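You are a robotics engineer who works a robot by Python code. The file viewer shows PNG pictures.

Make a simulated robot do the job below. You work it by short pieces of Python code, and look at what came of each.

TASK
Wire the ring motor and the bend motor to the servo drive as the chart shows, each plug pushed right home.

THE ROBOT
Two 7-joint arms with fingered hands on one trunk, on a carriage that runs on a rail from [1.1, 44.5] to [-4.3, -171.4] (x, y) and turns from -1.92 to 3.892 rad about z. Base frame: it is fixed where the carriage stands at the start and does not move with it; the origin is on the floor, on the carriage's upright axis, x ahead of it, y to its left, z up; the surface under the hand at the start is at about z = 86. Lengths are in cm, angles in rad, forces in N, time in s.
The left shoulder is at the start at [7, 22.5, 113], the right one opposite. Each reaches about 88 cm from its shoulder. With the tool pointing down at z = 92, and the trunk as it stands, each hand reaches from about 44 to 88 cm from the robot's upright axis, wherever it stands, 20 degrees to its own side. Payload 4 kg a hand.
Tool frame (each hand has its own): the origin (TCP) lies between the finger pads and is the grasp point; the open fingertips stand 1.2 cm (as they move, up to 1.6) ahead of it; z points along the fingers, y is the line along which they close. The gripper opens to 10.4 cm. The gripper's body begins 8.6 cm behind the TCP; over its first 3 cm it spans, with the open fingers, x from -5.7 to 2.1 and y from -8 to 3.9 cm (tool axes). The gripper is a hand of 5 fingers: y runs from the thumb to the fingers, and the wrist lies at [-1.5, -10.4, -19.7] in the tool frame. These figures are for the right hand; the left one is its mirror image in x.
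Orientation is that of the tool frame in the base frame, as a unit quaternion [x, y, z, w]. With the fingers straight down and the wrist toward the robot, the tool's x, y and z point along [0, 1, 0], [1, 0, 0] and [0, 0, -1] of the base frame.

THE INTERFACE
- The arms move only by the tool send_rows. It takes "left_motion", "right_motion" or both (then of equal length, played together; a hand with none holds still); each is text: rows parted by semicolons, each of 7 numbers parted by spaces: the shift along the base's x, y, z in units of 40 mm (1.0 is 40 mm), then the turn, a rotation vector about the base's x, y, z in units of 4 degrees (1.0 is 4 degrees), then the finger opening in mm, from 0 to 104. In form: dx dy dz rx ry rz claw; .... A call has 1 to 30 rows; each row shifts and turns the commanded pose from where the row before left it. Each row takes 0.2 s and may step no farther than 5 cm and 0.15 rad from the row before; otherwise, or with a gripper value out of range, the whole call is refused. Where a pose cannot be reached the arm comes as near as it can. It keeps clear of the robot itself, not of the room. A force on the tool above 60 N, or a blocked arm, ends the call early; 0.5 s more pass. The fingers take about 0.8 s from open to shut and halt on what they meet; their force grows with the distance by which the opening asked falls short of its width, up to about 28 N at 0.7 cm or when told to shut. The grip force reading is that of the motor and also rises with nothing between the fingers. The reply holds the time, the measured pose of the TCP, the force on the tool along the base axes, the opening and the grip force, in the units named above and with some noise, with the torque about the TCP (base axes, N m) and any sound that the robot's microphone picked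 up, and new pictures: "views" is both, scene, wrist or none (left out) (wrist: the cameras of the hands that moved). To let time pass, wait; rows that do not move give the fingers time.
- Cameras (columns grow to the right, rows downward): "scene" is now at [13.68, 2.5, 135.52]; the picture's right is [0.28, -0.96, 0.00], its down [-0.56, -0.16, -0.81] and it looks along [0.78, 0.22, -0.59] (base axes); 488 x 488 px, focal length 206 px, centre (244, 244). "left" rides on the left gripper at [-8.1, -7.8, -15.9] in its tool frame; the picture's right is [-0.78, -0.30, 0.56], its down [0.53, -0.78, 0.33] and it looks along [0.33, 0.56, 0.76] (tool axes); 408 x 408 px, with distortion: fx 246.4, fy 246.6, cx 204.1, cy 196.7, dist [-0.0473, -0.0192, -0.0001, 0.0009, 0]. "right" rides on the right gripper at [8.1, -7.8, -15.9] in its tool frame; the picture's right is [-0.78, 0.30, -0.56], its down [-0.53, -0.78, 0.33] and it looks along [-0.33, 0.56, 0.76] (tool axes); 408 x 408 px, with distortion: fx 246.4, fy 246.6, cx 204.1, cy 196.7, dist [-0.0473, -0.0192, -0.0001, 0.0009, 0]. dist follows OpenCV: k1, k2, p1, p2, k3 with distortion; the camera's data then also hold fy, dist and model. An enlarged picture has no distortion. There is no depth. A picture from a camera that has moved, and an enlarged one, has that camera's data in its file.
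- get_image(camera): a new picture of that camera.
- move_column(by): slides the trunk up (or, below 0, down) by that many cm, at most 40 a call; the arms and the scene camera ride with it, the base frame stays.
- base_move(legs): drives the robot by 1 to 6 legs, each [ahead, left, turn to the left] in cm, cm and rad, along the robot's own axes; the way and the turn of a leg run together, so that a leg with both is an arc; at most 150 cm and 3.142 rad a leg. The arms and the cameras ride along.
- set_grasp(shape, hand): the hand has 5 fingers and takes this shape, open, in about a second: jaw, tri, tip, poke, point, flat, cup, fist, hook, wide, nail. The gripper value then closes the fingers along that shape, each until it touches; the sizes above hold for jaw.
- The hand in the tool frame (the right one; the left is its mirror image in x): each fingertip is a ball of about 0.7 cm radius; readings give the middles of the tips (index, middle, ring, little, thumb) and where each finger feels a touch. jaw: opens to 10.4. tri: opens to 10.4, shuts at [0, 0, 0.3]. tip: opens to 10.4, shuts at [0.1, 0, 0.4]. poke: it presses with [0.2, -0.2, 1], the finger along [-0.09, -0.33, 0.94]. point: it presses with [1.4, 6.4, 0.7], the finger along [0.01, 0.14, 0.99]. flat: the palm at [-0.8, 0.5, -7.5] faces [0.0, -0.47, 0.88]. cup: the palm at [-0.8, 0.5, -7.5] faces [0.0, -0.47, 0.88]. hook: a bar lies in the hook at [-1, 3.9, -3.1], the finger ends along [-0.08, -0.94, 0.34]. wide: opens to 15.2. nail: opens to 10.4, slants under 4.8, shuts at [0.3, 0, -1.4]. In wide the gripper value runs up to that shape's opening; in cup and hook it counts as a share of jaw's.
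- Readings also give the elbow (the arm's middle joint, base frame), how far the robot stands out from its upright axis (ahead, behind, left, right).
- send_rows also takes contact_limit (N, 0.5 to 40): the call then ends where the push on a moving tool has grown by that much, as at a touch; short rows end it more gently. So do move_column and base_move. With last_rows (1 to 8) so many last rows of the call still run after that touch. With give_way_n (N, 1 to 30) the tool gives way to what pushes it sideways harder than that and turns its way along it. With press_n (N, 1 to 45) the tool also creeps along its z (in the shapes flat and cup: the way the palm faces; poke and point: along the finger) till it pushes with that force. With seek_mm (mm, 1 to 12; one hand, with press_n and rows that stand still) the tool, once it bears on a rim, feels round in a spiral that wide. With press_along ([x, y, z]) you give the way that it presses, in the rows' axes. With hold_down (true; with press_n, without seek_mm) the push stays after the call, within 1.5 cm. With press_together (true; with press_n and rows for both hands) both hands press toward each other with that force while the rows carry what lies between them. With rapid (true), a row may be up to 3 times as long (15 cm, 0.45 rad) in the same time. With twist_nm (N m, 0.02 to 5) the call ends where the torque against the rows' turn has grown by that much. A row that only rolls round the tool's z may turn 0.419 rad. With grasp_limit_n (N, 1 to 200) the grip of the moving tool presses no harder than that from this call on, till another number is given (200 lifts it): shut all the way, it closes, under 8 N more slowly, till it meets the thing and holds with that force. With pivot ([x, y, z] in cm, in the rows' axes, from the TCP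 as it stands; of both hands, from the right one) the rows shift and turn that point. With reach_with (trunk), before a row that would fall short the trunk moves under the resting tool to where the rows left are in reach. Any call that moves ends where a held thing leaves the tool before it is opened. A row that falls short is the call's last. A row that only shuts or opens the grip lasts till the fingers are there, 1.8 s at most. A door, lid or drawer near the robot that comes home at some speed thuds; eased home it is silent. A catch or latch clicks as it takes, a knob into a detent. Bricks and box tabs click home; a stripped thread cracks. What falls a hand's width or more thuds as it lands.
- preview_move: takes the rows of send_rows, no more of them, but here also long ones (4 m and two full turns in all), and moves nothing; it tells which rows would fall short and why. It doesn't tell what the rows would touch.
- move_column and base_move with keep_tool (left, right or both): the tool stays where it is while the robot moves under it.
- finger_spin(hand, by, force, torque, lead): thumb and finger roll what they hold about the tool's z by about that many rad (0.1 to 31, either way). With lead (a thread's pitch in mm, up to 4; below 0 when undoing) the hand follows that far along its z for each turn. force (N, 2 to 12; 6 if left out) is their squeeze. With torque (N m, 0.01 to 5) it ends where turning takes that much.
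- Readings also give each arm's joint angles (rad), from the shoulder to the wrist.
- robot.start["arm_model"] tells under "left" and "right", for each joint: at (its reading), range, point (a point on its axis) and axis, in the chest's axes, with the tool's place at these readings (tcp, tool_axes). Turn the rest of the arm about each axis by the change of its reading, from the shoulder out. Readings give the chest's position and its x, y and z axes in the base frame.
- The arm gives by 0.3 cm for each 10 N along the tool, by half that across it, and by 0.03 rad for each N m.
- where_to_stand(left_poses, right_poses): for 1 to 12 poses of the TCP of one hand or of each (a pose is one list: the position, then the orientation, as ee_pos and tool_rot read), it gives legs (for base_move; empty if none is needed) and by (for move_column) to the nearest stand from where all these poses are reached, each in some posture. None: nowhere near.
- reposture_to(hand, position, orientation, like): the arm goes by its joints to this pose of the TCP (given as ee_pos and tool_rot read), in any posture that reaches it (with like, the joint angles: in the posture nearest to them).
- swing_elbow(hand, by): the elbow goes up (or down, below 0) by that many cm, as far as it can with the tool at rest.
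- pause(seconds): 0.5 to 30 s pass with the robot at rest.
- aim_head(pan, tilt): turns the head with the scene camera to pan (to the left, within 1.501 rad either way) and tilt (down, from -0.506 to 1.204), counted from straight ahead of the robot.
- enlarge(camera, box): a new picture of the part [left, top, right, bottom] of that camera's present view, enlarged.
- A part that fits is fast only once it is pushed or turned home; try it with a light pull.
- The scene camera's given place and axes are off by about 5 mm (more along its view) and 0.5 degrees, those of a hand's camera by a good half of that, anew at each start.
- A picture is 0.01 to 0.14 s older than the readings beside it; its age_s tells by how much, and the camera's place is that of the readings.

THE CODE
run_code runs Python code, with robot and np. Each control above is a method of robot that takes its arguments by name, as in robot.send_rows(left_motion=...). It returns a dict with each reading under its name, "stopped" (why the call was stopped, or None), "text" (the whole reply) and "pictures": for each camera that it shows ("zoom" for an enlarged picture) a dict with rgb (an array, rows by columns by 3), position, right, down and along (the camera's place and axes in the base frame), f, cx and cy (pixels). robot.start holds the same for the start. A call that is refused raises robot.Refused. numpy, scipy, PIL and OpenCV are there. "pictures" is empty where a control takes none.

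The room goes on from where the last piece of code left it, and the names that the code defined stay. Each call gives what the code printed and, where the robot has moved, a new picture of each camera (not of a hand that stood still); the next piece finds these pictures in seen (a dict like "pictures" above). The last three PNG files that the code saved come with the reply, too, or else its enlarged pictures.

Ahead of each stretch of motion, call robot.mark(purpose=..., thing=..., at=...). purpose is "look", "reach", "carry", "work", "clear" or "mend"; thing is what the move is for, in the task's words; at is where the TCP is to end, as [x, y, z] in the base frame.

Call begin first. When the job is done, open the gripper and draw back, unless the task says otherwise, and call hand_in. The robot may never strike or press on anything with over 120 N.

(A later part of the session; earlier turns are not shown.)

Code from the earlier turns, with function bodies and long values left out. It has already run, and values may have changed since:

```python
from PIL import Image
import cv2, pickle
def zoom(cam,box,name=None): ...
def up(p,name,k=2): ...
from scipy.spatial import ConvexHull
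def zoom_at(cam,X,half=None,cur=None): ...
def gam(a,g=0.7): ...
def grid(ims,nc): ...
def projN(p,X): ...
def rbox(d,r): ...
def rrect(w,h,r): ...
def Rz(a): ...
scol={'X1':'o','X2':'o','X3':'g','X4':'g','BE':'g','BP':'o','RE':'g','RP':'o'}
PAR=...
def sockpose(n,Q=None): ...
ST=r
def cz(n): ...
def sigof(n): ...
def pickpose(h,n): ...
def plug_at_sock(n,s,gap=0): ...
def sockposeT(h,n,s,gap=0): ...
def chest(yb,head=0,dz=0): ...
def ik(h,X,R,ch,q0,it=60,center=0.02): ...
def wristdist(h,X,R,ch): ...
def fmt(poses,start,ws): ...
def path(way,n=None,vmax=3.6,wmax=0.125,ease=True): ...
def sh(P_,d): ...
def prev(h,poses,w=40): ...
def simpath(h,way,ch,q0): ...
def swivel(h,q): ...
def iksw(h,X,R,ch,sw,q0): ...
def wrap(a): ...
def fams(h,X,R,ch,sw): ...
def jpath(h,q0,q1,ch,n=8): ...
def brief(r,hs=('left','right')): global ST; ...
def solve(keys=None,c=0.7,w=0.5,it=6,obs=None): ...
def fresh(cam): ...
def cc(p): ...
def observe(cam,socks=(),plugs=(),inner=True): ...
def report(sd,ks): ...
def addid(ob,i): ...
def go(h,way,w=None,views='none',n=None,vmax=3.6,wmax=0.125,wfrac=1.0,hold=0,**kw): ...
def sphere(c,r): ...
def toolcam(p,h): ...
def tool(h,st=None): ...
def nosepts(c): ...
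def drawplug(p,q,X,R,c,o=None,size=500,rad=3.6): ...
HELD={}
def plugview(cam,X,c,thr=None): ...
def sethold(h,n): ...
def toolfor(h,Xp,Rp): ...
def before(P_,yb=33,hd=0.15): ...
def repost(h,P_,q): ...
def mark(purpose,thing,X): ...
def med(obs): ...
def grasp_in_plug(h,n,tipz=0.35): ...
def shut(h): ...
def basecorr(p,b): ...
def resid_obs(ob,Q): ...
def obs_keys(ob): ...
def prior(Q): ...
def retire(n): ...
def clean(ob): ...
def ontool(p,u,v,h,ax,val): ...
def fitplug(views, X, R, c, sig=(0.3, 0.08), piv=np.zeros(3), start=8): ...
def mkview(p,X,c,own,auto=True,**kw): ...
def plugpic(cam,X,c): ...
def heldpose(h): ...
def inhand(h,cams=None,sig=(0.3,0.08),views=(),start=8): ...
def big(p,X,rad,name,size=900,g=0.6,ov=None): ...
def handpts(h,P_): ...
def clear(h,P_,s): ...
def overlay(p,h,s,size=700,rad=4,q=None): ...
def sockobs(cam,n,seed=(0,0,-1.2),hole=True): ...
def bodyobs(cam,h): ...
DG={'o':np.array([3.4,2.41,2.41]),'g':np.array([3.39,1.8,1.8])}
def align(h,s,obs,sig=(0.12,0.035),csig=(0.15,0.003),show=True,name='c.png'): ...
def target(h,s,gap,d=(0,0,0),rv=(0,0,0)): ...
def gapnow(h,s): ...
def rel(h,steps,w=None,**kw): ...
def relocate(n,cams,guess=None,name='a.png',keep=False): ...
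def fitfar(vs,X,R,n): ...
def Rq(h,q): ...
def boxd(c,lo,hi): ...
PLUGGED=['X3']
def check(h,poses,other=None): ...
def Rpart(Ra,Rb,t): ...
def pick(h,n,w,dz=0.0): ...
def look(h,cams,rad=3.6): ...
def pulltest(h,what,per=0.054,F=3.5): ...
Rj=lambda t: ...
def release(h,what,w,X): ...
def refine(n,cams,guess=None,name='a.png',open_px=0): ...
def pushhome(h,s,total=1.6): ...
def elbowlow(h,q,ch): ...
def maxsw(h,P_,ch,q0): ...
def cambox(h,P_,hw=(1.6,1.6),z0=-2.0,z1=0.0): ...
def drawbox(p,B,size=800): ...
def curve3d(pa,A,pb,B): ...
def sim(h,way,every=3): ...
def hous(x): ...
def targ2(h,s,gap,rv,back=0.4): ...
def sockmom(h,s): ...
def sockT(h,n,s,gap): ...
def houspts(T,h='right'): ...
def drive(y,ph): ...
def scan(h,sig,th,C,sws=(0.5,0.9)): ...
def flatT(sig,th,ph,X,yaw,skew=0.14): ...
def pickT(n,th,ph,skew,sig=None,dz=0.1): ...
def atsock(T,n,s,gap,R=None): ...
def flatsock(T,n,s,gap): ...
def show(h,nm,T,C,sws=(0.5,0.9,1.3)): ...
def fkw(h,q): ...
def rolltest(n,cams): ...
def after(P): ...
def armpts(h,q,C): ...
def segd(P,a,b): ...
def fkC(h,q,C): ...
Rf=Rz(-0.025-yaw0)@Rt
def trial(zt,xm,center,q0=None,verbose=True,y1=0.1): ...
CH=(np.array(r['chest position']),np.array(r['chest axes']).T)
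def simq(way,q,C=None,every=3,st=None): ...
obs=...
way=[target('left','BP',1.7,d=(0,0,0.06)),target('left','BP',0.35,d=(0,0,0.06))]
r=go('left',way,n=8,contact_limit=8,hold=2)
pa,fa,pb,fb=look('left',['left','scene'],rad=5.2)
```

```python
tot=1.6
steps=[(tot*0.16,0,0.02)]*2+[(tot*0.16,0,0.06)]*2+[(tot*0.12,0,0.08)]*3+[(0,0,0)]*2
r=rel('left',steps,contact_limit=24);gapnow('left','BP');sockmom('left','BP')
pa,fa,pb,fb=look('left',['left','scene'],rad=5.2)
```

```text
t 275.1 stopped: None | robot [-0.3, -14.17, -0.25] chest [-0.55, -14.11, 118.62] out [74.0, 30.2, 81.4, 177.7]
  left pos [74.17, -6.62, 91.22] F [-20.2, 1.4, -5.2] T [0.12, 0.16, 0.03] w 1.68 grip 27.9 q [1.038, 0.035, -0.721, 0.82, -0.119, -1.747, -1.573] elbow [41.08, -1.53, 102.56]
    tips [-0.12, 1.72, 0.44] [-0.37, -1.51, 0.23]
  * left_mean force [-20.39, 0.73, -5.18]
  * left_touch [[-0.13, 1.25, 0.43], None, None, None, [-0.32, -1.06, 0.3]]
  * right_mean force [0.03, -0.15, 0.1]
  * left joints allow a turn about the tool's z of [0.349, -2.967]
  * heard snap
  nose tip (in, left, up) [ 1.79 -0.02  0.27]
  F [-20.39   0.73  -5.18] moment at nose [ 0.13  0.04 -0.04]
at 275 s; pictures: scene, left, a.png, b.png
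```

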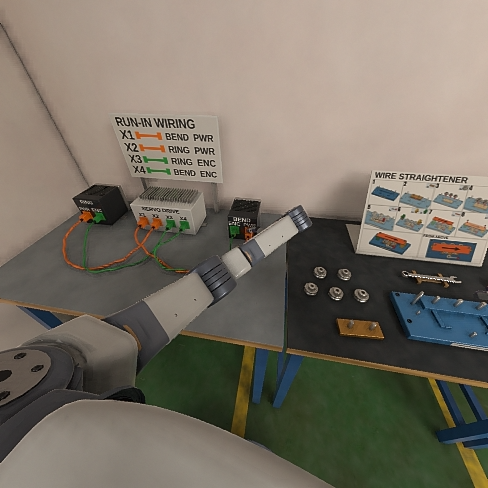

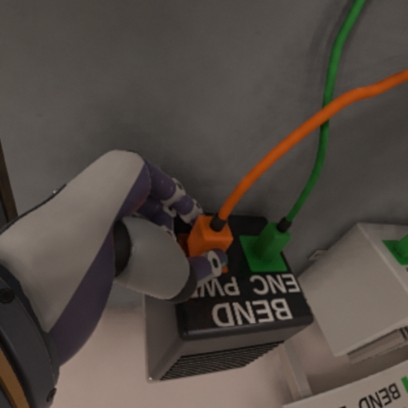

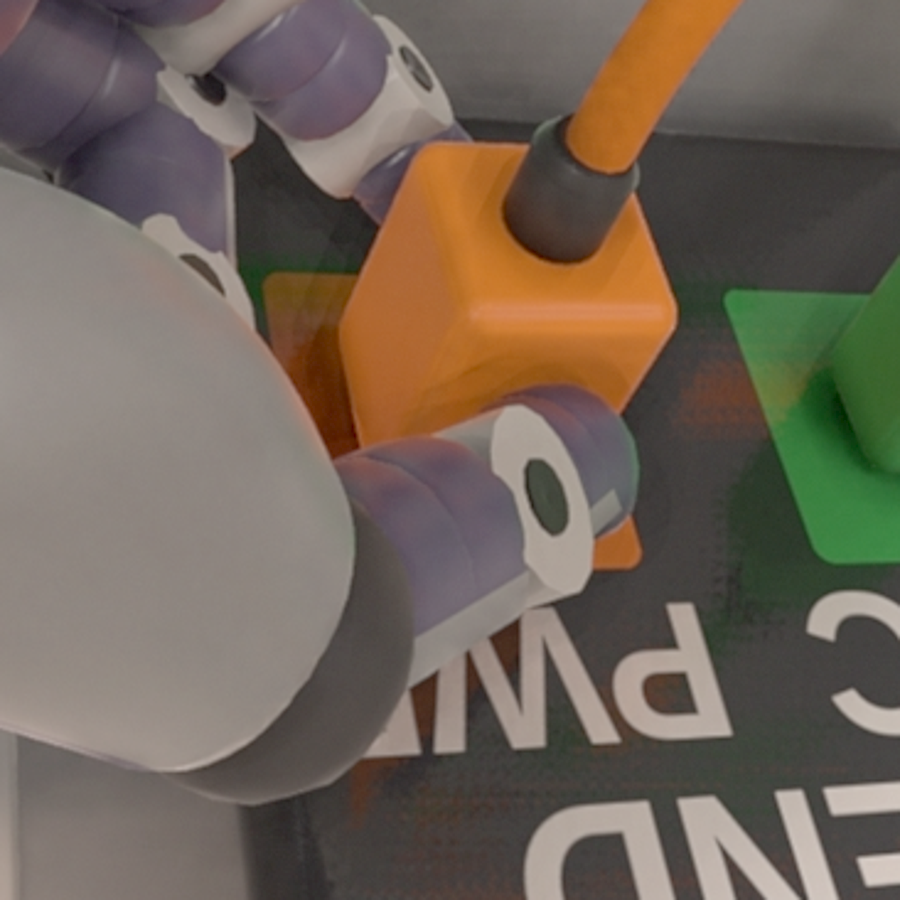

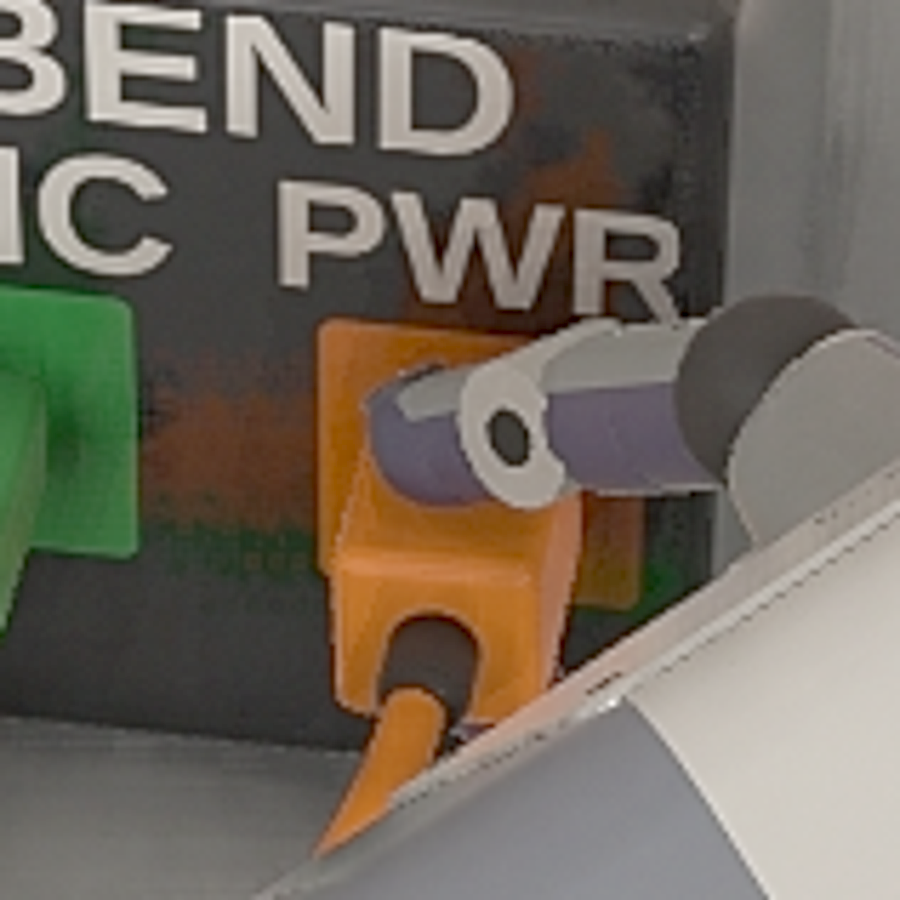

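```python
mark('work','light pull on orange plug in BEND PWR',tool('left')[0]-[0.5,0,0.2])
d=(20.4+4)*0.056
r=rel('left',[(-d*k,0,-0.3*k) for k in(0.3,0.3,0.25,0.15)]+[(0,0,0)]*3);sockmom('left','BP');gapnow('left','BP')
pa,fa,pb,fb=look('left',['left','scene'],rad=5.2)
PLUGGED.append('BP')
Xt,Rt=tool('left');Rend=Rpart(Rt,Rf,0.35)
wayout=[(Xt+[-1.6,-3.2,0.2],Rt),(Xt+[-3.2,-5,3.5],Rpart(Rt,Rf,0.06)),(np.array([66.,-13,102]),Rpart(Rt,Rf,0.3)),(np.array([60.,-14,110]),Rpart(Rt,Rf,0.65))]
pc=simq(wayout,np.array(ST['left_joint angles']),every=2);check('left',pc[1:]);prev('left',pc,60)
```

```text
t 276.6 stopped: None | robot [-0.3, -14.17, -0.251] chest [-0.3, -14.01, 118.58] out [73.7, 30.2, 81.4, 177.7]
  left pos [73.88, -6.57, 91.12] F [2.9, 0.6, -0.6] T [0.06, 0.0, -0.02] w 1.65 grip 28.0 q [1.012, 0.054, -0.721, 0.892, -0.126, -1.768, -1.566] elbow [40.59, -0.58, 101.83]
    tips [0.03, 1.5, 0.36] [-0.02, -1.67, 0.22]
  * left_mean force [2.59, 0.95, -0.32]
  * left_touch [[0.05, 1.31, 0.41], None, None, None, [-0.08, -1.11, 0.31]]
  * right_mean force [-0.16, 0.09, 0.23]
  * left joints allow a turn about the tool's z of [0.349, -3.142]
  F [ 2.59  0.95 -0.32] moment at nose [ 0.06 -0.01 -0.03]
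  nose tip (in, left, up) [ 1.53 -0.06  0.14]
    1 [ 72. -10.  91.] [ 1.01 -0.01 -0.73  0.89 -0.14 -1.81 -1.52] 0.0 [ 40.  -3. 102.] 94
    3 [ 69. -12.  97.] [ 1.    0.02 -0.64  1.17 -0.07 -1.96 -1.53] 0.0 [ 40.  -2. 101.] 94
    5 [ 66. -13. 101.] [ 0.98  0.03 -0.51  1.43  0.03 -2.01 -1.51] 3.75 [ 40.  -1. 101.] 93
    7 [ 64. -13. 105.] [ 1.    0.08 -0.45  1.62  0.25 -2.01 -1.38] 7.0 [ 41.   1. 102.] 94
    9 [ 61. -14. 109.] [ 1.08  0.27 -0.53  1.77  0.67 -2.01 -1.06] 2.41 [ 43.   6. 104.] 96
    11 [ 60. -14. 110.] [ 1.08  0.31 -0.49  1.85  0.78 -2.01 -0.98] 0.05 [ 43.   8. 105.] 97
{'table': (2.1, 'row', 0, 'pt', 2), 'drive': (25.9, 'row', 0, 'pt', 12), 'ring': (65.4, 'row', 0, 'pt', 12), 'bend': (2.5, 'row', 0, 'pt', 12), 'X3': (34.6, 'row', 0, 'pt', 12), 'X3cab': (35.1, 'row', 0, 'pt', 12), 'X2': (40.3, 'row', 0, 'pt', 12), 'X2cab': (41.1, 'row', 0, 'pt', 12), 'RP': (73.3, 'row', 0, 'pt', 12), 'RPcab': (74.0, 'row', 0, 'pt', 12), 'RE': (67.6, 'row', 0, 'pt', 12), 'REcab': (68.0, 'row', 0, 'pt', 12), 'X4': (28.6, 'row', 0, 'pt', 12), 'X4cab': (29.1, 'row', 0, 'pt', 12), 'BE': (7.6, 'row', 0, 'pt', 12), 'BEcab': (8.2, 'row', 0, 'pt', 12), 'X1': (46.3, 'row', 0, 'pt', 12), 'X1cab': (47.1, 'row', 0, 'pt', 12), 'BP': (1.3, 'row', 0, 'pt', 12), 'BPcab': (2.3, 'row', 0, 'pt', 12)}
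left every row is in reach
left fingertips at the last pose, as now bent (base frame): [[59.9, -15.4, 109.3], [56.9, -15.8, 115.2], [57.8, -16.3, 116.6], [58.4, -16.8, 117.6], [60.1, -12.6, 110.8]]
at 277 s; pictures: scene, left, a.png, b.png
```

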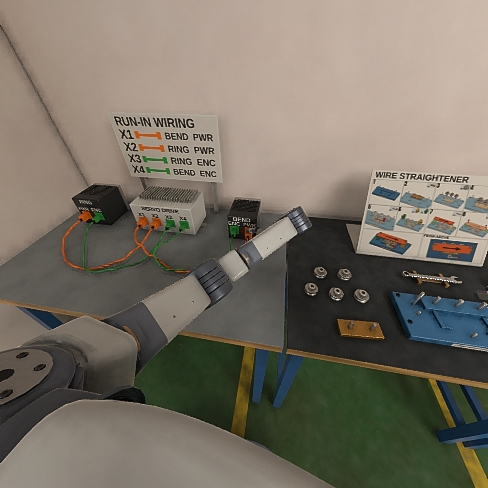

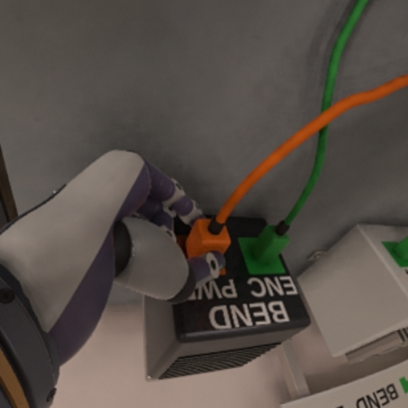

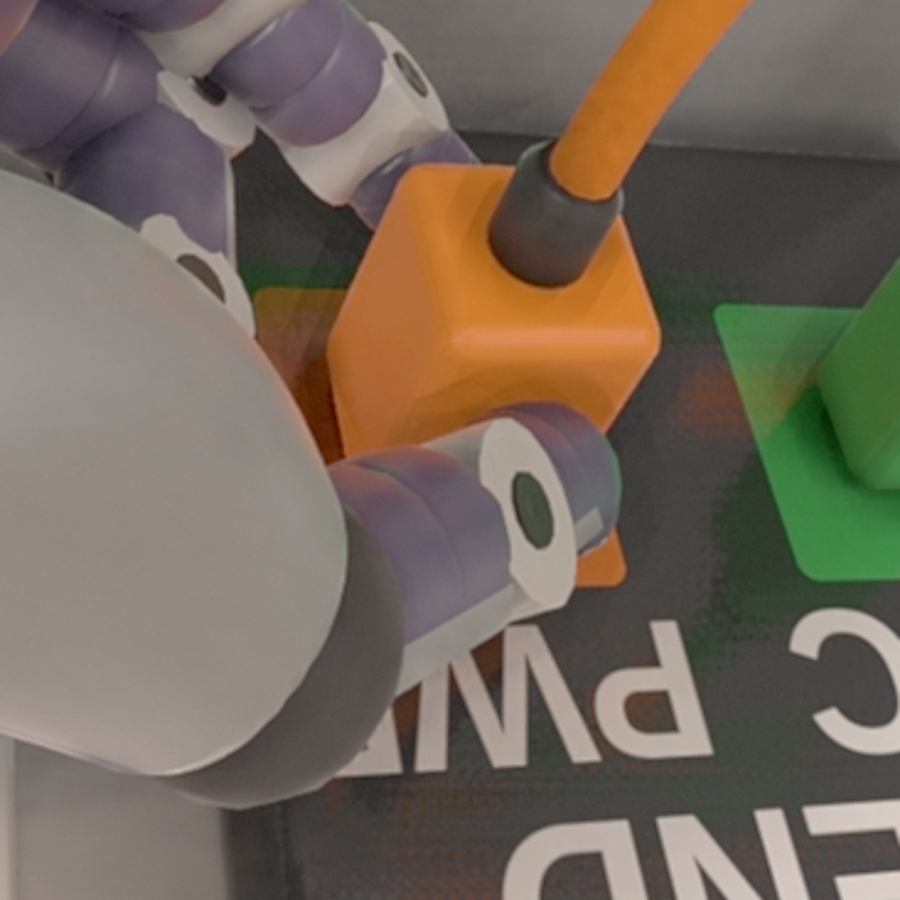

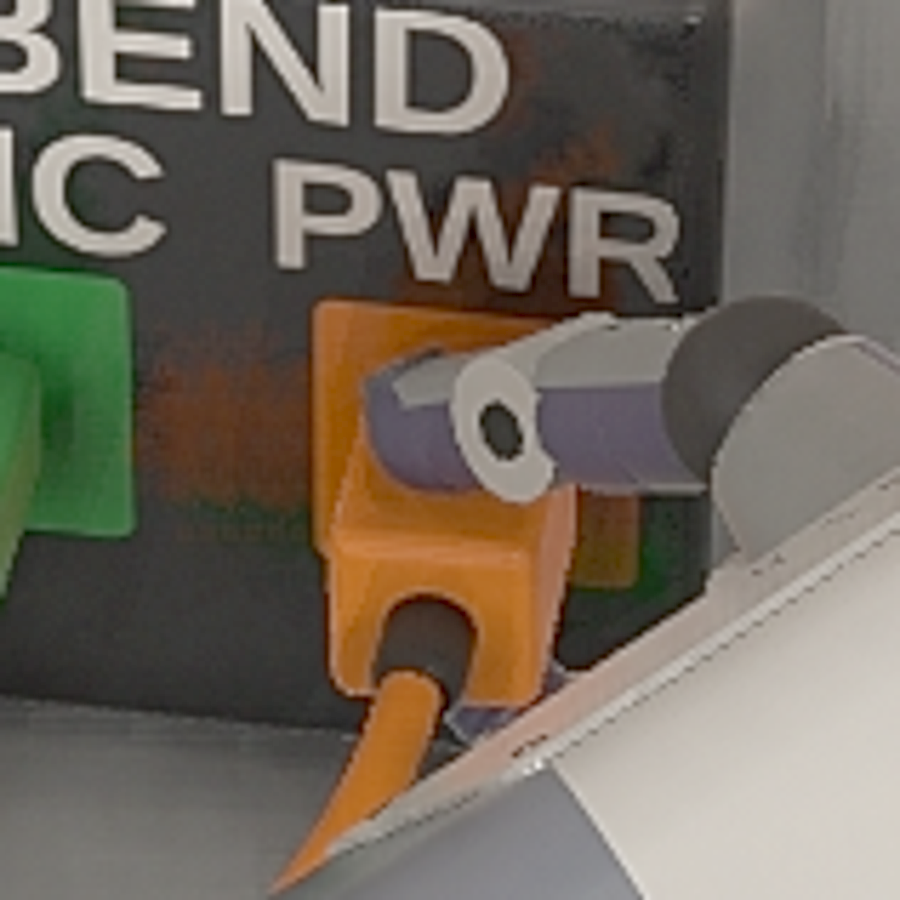

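```python
wayout=[(Xt+[-1.4,-3.3,0.2],Rt),(Xt+[-2.6,-5.2,3.5],Rpart(Rt,Rf,0.14)),(np.array([67.,-12,101]),Rpart(Rt,Rf,0.52)),(np.array([60.,-9,109]),Rpart(Rt,Rf,0.95))]
pc=simq(wayout,np.array(ST['left_joint angles']),every=2);check('left',pc[1:]);prev('left',pc,60)
q=np.array(ST['left_joint angles'])
for P_ in pc: q,e,el=ik('left',*P_,CH,q,it=12,center=0)
P,rr,_,E,W=armpts('left',q,CH);cam=fresh('scene')['position']
print({s:round(float((segd(P,cam,sockpose(s)[0])-rr+1.5).min()),1) for s in PLUGGED})
```

```text
1 [ 72. -10.  91.] [ 1.02 -0.01 -0.73  0.86 -0.14 -1.79 -1.52] 0.0 [ 40.  -3. 102.] 94
    3 [ 71. -12.  95.] [ 0.99  0.03 -0.61  1.13 -0.03 -1.87 -1.53] 0.0 [ 40.  -1. 101.] 94
    5 [ 69. -12.  98.] [ 0.94  0.06 -0.46  1.37  0.08 -1.92 -1.52] 0.0 [ 40.   0. 100.] 92
    7 [ 67. -12. 100.] [ 0.89  0.07 -0.31  1.56  0.2  -1.96 -1.5 ] 0.0 [39.  1. 99.] 92
    9 [ 65. -12. 103.] [ 0.85  0.05 -0.15  1.73  0.33 -1.99 -1.47] 0.0 [38.  1. 97.] 91
    11 [ 63. -10. 106.] [ 0.81  0.05  0.01  1.89  0.51 -2.01 -1.4 ] 0.75 [38.  2. 97.] 91
    13 [ 60.  -9. 108.] [ 0.78  0.09  0.11  1.99  0.7  -2.01 -1.31] 0.29 [37.  3. 96.] 90
    14 [ 60.  -9. 109.] [ 0.77  0.09  0.14  2.01  0.75 -2.01 -1.28] 0.11 [37.  3. 96.] 90
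{'table': (2.0, 'row', 0, 'pt', 2), 'drive': (25.7, 'row', 0, 'pt', 12), 'ring': (58.8, 'row', 13, 'pt', 15), 'bend': (2.1, 'row', 0, 'pt', 12), 'X3': (34.5, 'row', 0, 'pt', 12), 'X3cab': (35.0, 'row', 0, 'pt', 12), 'X2': (40.2, 'row', 0, 'pt', 12), 'X2cab': (40.8, 'row', 13, 'pt', 15), 'RP': (67.2, 'row', 13, 'pt', 15), 'RPcab': (66.2, 'row', 13, 'pt', 15), 'RE': (62.6, 'row', 13, 'pt', 15), 'REcab': (61.1, 'row', 13, 'pt', 15), 'X4': (28.5, 'row', 0, 'pt', 12), 'X4cab': (29.0, 'row', 0, 'pt', 12), 'BE': (7.5, 'row', 0, 'pt', 12), 'BEcab': (8.1, 'row', 0, 'pt', 12), 'X1': (46.2, 'row', 0, 'pt', 12), 'X1cab': (44.8, 'row', 13, 'pt', 15), 'BP': (1.2, 'row', 0, 'pt', 12), 'BPcab': (2.2, 'row', 0, 'pt', 12)}
left every row is in reach
left fingertips at the last pose, as now bent (base frame): [[59.9, -10.7, 109.0], [56.8, -8.4, 114.4], [57.7, -8.3, 115.9], [58.3, -8.3, 117.0], [60.2, -7.5, 109.1]]
{'X3': -1.4, 'X2': 0.9, 'RP': 11.4, 'RE': 9.8, 'X4': -3.2, 'BE': 3.9, 'X1': 3.1, 'BP': 4.7}
at 277 s; pictures: scene
```

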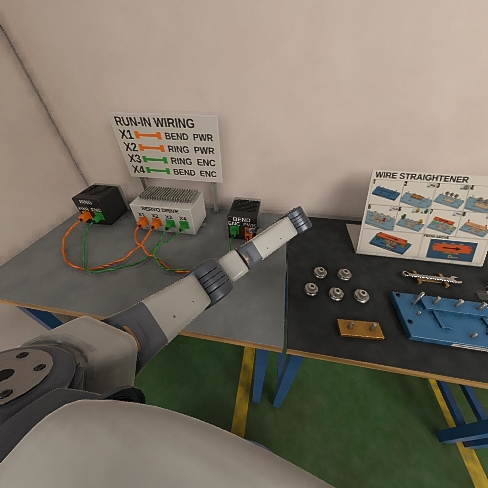

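```python
best=[]
for Xe,yaw,f in[((60,-22,106),-0.5,0.8),((58,-26,108),-0.7,0.8),((62,-20,104),-0.4,0.6),((56,-20,108),-0.7,1.0)]:
    Re=Rz(yaw)@Rpart(Rt,Rf,f)
    w=[(Xt+[-1.4,-3.3,0.2],Rt),(Xt+[-3,-5.8,3.5],Rpart(Rt,Re,0.14)),(np.array([66.,-15,100]),Rpart(Rt,Re,0.55)),(np.array(Xe,float),Re)]
    pc=path([tool('left')]+w);q=np.array(ST['left_joint angles']);m=[]
    for P_ in pc: q,e,el=ik('left',*P_,CH,q,it=12,center=0);m.append((q[5],e,elbowlow('left',q,CH)[1]))
    m=np.array(m);P,rr,_,E,W=armpts('left',q,CH)
    print(Xe,len(pc),'q6',m[:,0].min().round(2),'err',m[:,1].max().round(1),'elbow low',m[:,2].min().round(),{s:round(float((segd(P,cam,sockpose(s)[0])-rr+1.5).min()),1) for s in PLUGGED});best.append(w)
```

```text
(60, -22, 106) 14 q6 -2.01 err 1.1 elbow low 92.0 {'X3': 8.3, 'X2': 10.6, 'RP': 12.6, 'RE': 12.6, 'X4': 5.8, 'BE': -4.7, 'X1': 12.4, 'BP': -2.0}
(58, -26, 108) 15 q6 -2.01 err 1.5 elbow low 92.0 {'X3': 8.9, 'X2': 11.0, 'RP': 11.9, 'RE': 11.8, 'X4': 6.4, 'BE': -2.9, 'X1': 11.2, 'BP': -2.4}
(62, -20, 104) 12 q6 -2.01 err 1.7 elbow low 92.0 {'X3': 9.0, 'X2': 11.3, 'RP': 12.4, 'RE': 12.3, 'X4': 6.5, 'BE': -3.1, 'X1': 12.0, 'BP': -3.7}
(56, -20, 108) 18 q6 -2.01 err 1.2 elbow low 92.0 {'X3': 4.3, 'X2': 7.0, 'RP': 12.7, 'RE': 12.7, 'X4': 1.5, 'BE': -0.3, 'X1': 9.4, 'BP': 3.1}
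at 277 s; pictures: none, as the robot has not moved
```

```python
fresh('scene');z=zoom('scene',(50,170,230,300));up(z,'c.png',2)
r=release('left','orange plug in BEND PWR',39,wayout[-1][0])
Xt,Rt=tool('left');wayout[0]=(Xt+[-1.4,-3.3,0.2],Rt)
r=go('left',wayout,w=50)
fresh('scene');z=zoom('scene',(40,90,300,350));up(z,'a.png',2)
z=zoom_at('scene',sockpose('BP')[0]+[0,3,0],28);up(z,'b.png',2)
```

```text
t 278.3 stopped: None | robot [-0.3, -14.17, -0.25] chest [-0.35, -14.02, 118.57] out [73.9, 30.2, 81.4, 177.7]
  left pos [73.86, -6.63, 91.11] F [-0.7, 0.7, 0.3] T [0.0, 0.01, -0.01] w 4.06 grip 0.1 q [1.016, 0.051, -0.721, 0.881, -0.126, -1.766, -1.564] elbow [40.75, -1.04, 101.82]
    tips [-0.01, 2.63, 0.46] [-0.02, -2.78, 0.29]
  * left joints allow a turn about the tool's z of [0.349, -2.967]
t 281.8 stopped: None | robot [-0.3, -14.17, -0.25] chest [-0.28, -14.08, 118.64] out [59.3, 30.2, 81.4, 177.7]
  left pos [60.11, -8.93, 109.25] F [0.5, 0.5, 0.1] T [0.0, -0.02, -0.02] w 4.91 grip 0.1 q [0.771, 0.476, -0.127, 2.016, 1.052, -1.688, -1.023] elbow [37.51, 15.4, 97.95]
    tips [-0.03, 3.24, 0.45] [-0.02, -3.27, 0.32]
  * left joints allow a turn about the tool's z of [3.142, -1.745]
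  rows 15 err [-0.04  0.01  0.24] [-0.001, -0.006, 0.003]
at 282 s; pictures: scene, left, c.png, a.png, b.png
```

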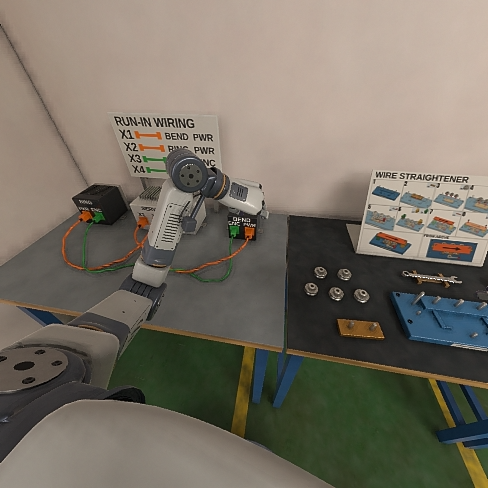

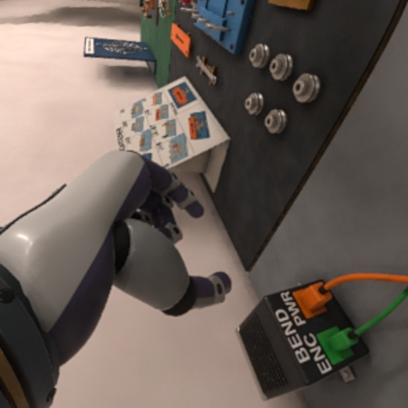

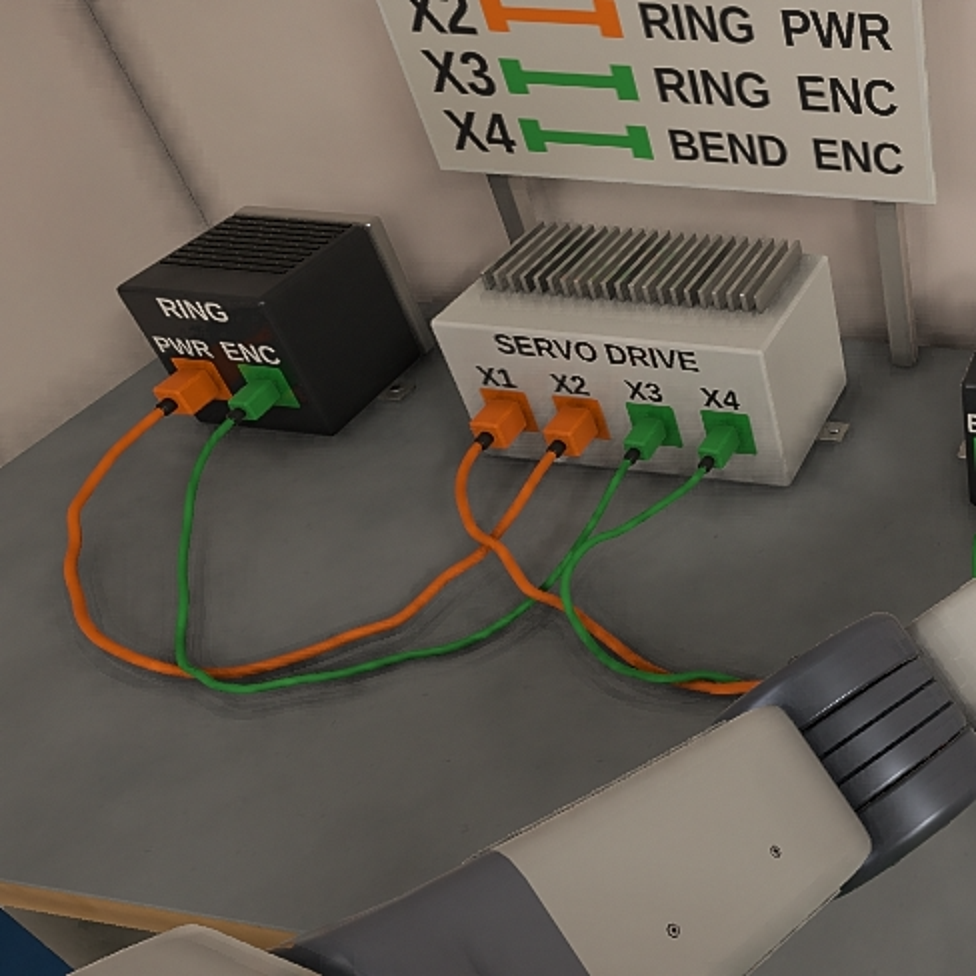

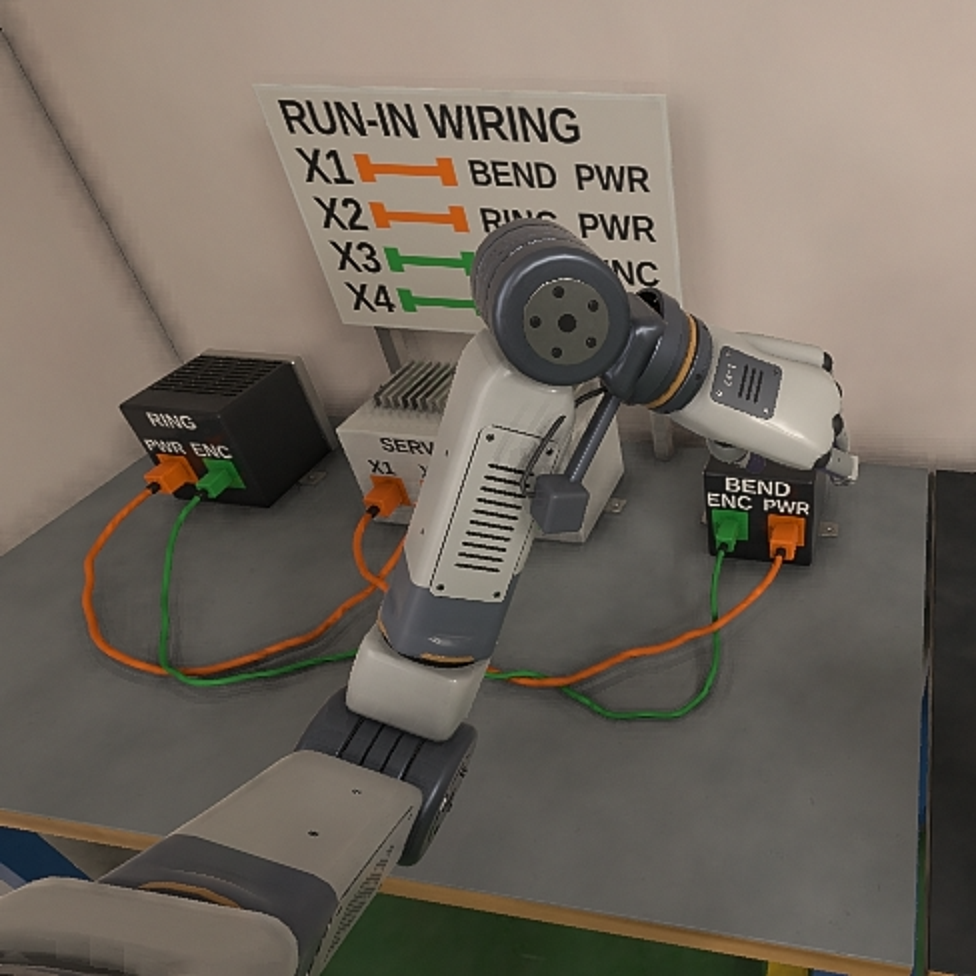

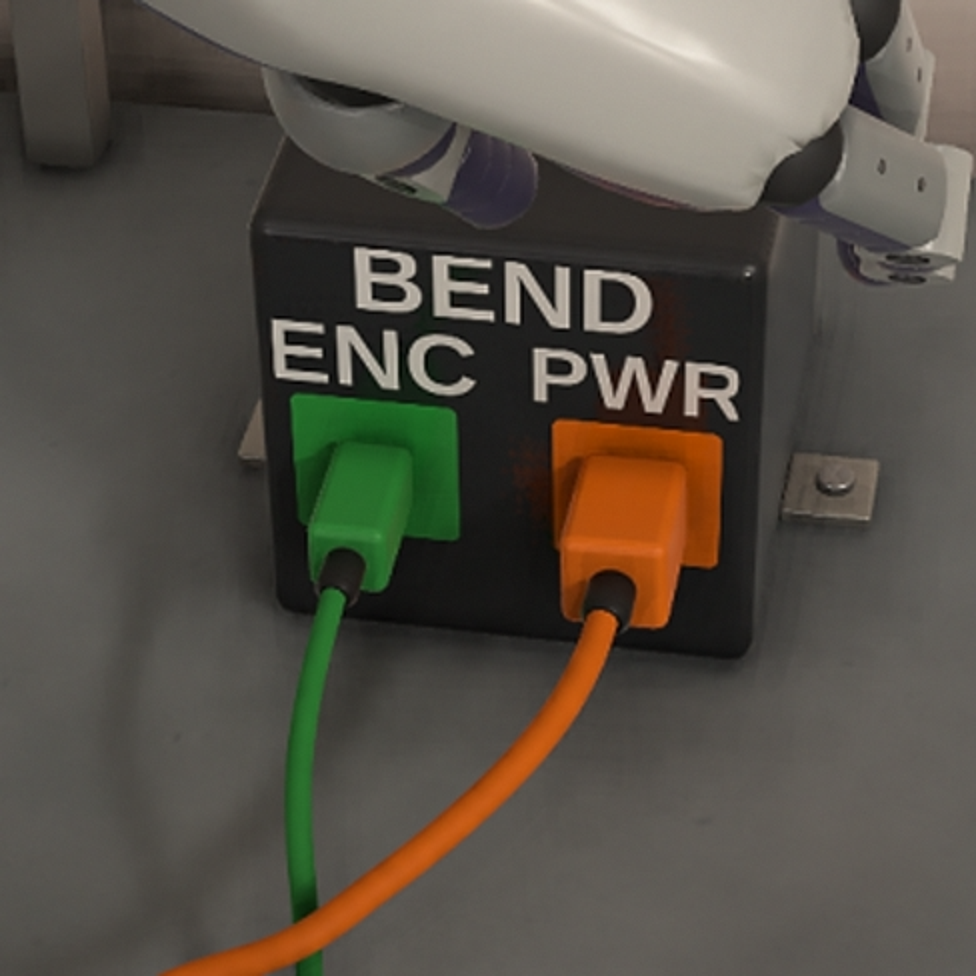

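```python
fresh('scene');fresh('left');ims=[]
for cam,s in[('scene','RP'),('scene','RE'),('scene','X1'),('scene','BE'),('scene','BP'),('left','BP')]:
    Xs,Rs=sockpose(s);c=scol[s];X=Xs-Rs[:,0]*1.69
    p=zoom_at(cam,X,14 if cam=='scene' else 34);q=cc(p);k=600/p['rgb'].shape[0]
    im=np.ascontiguousarray(gam(cv2.resize(p['rgb'],(600,600),interpolation=cv2.INTER_CUBIC),0.6))
    for M,col in[(X+rbox(DG[c],.3)@Rs.T,(255,0,255)),(Xs+rrect(*PAR['sq'],.15)@Rs.T,(255,255,0))]:
        a=projN(q,M)*k;a=a[ConvexHull(a).vertices];cv2.polylines(im,[(a*16).astype(np.int32)],True,col,1,cv2.LINE_AA,4)
    ims.append(im)
Image.fromarray(grid(ims,3)).save('final.png')
```

```text
at 282 s; pictures: final.png
```

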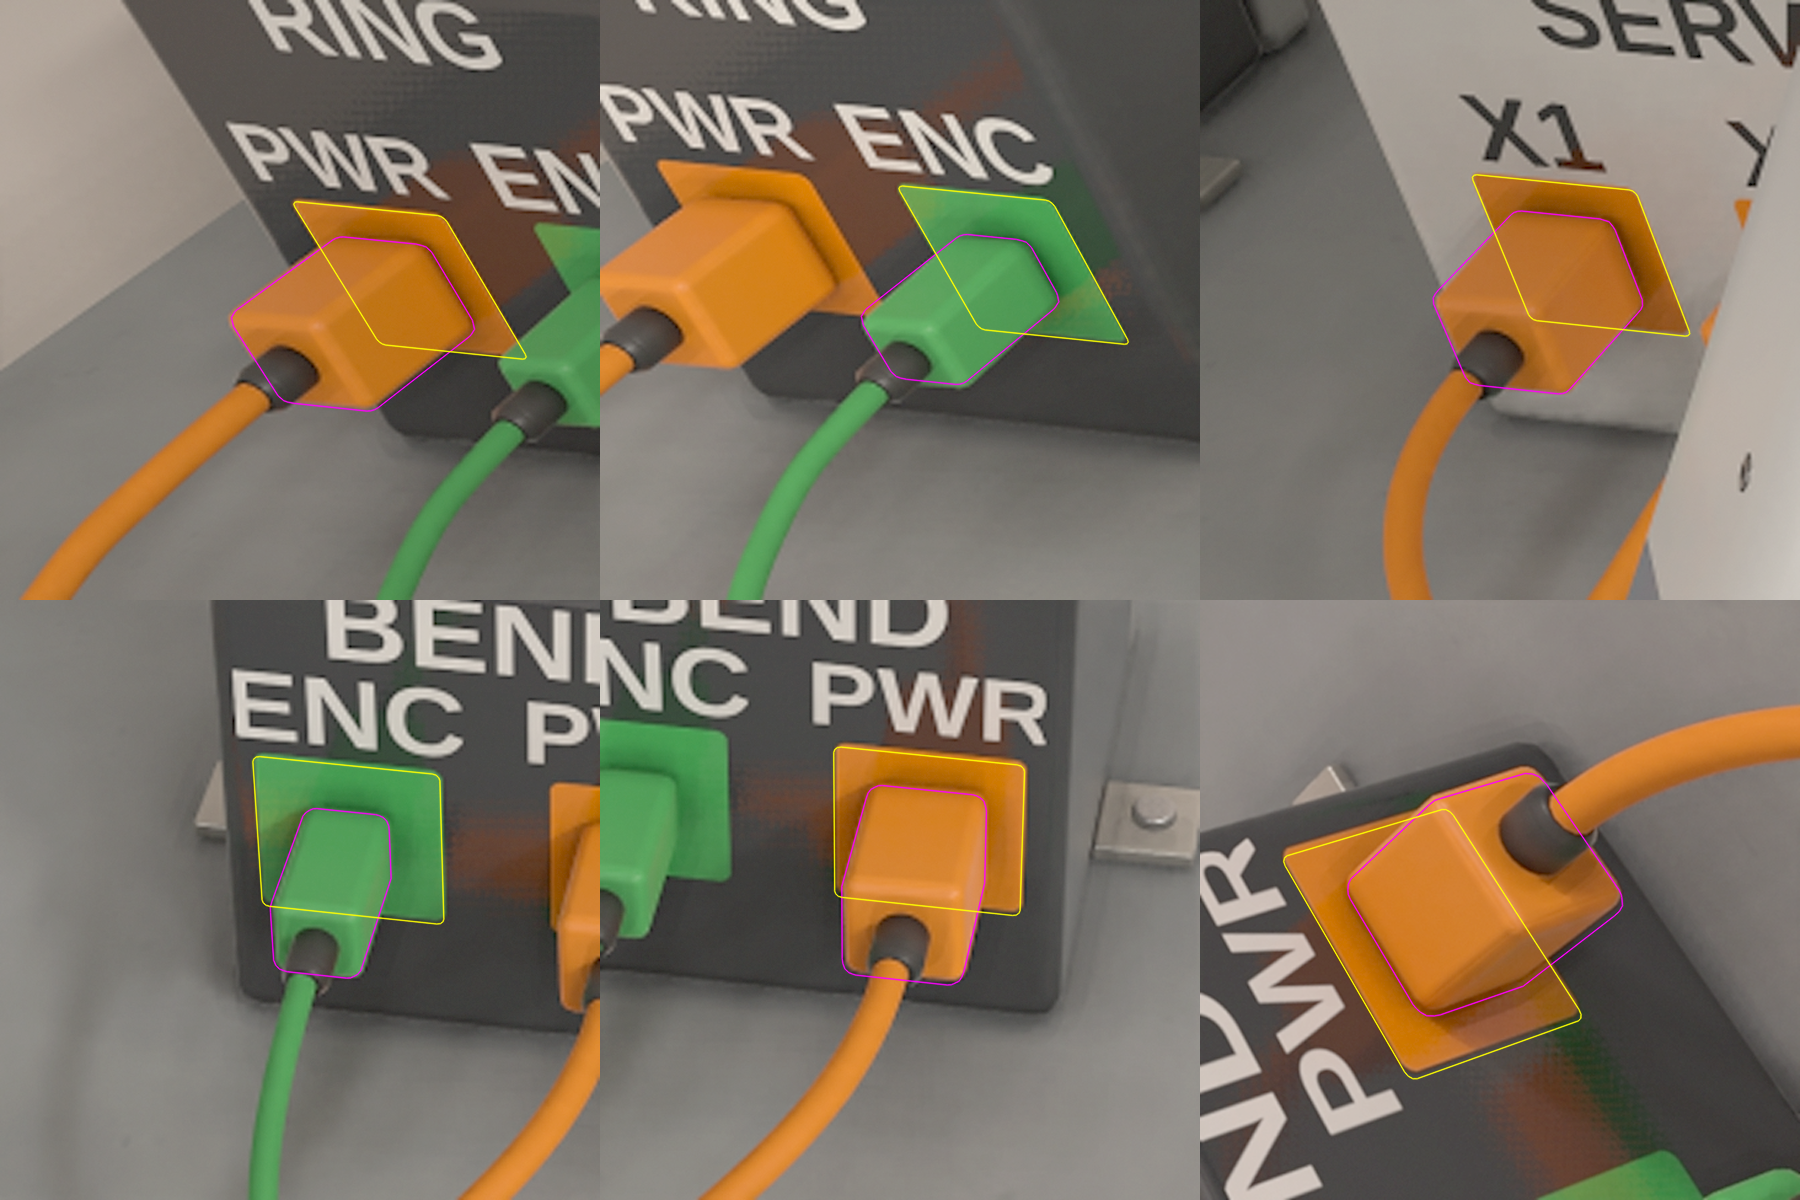

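Request:
hand_in()

```text
Handed in.
```

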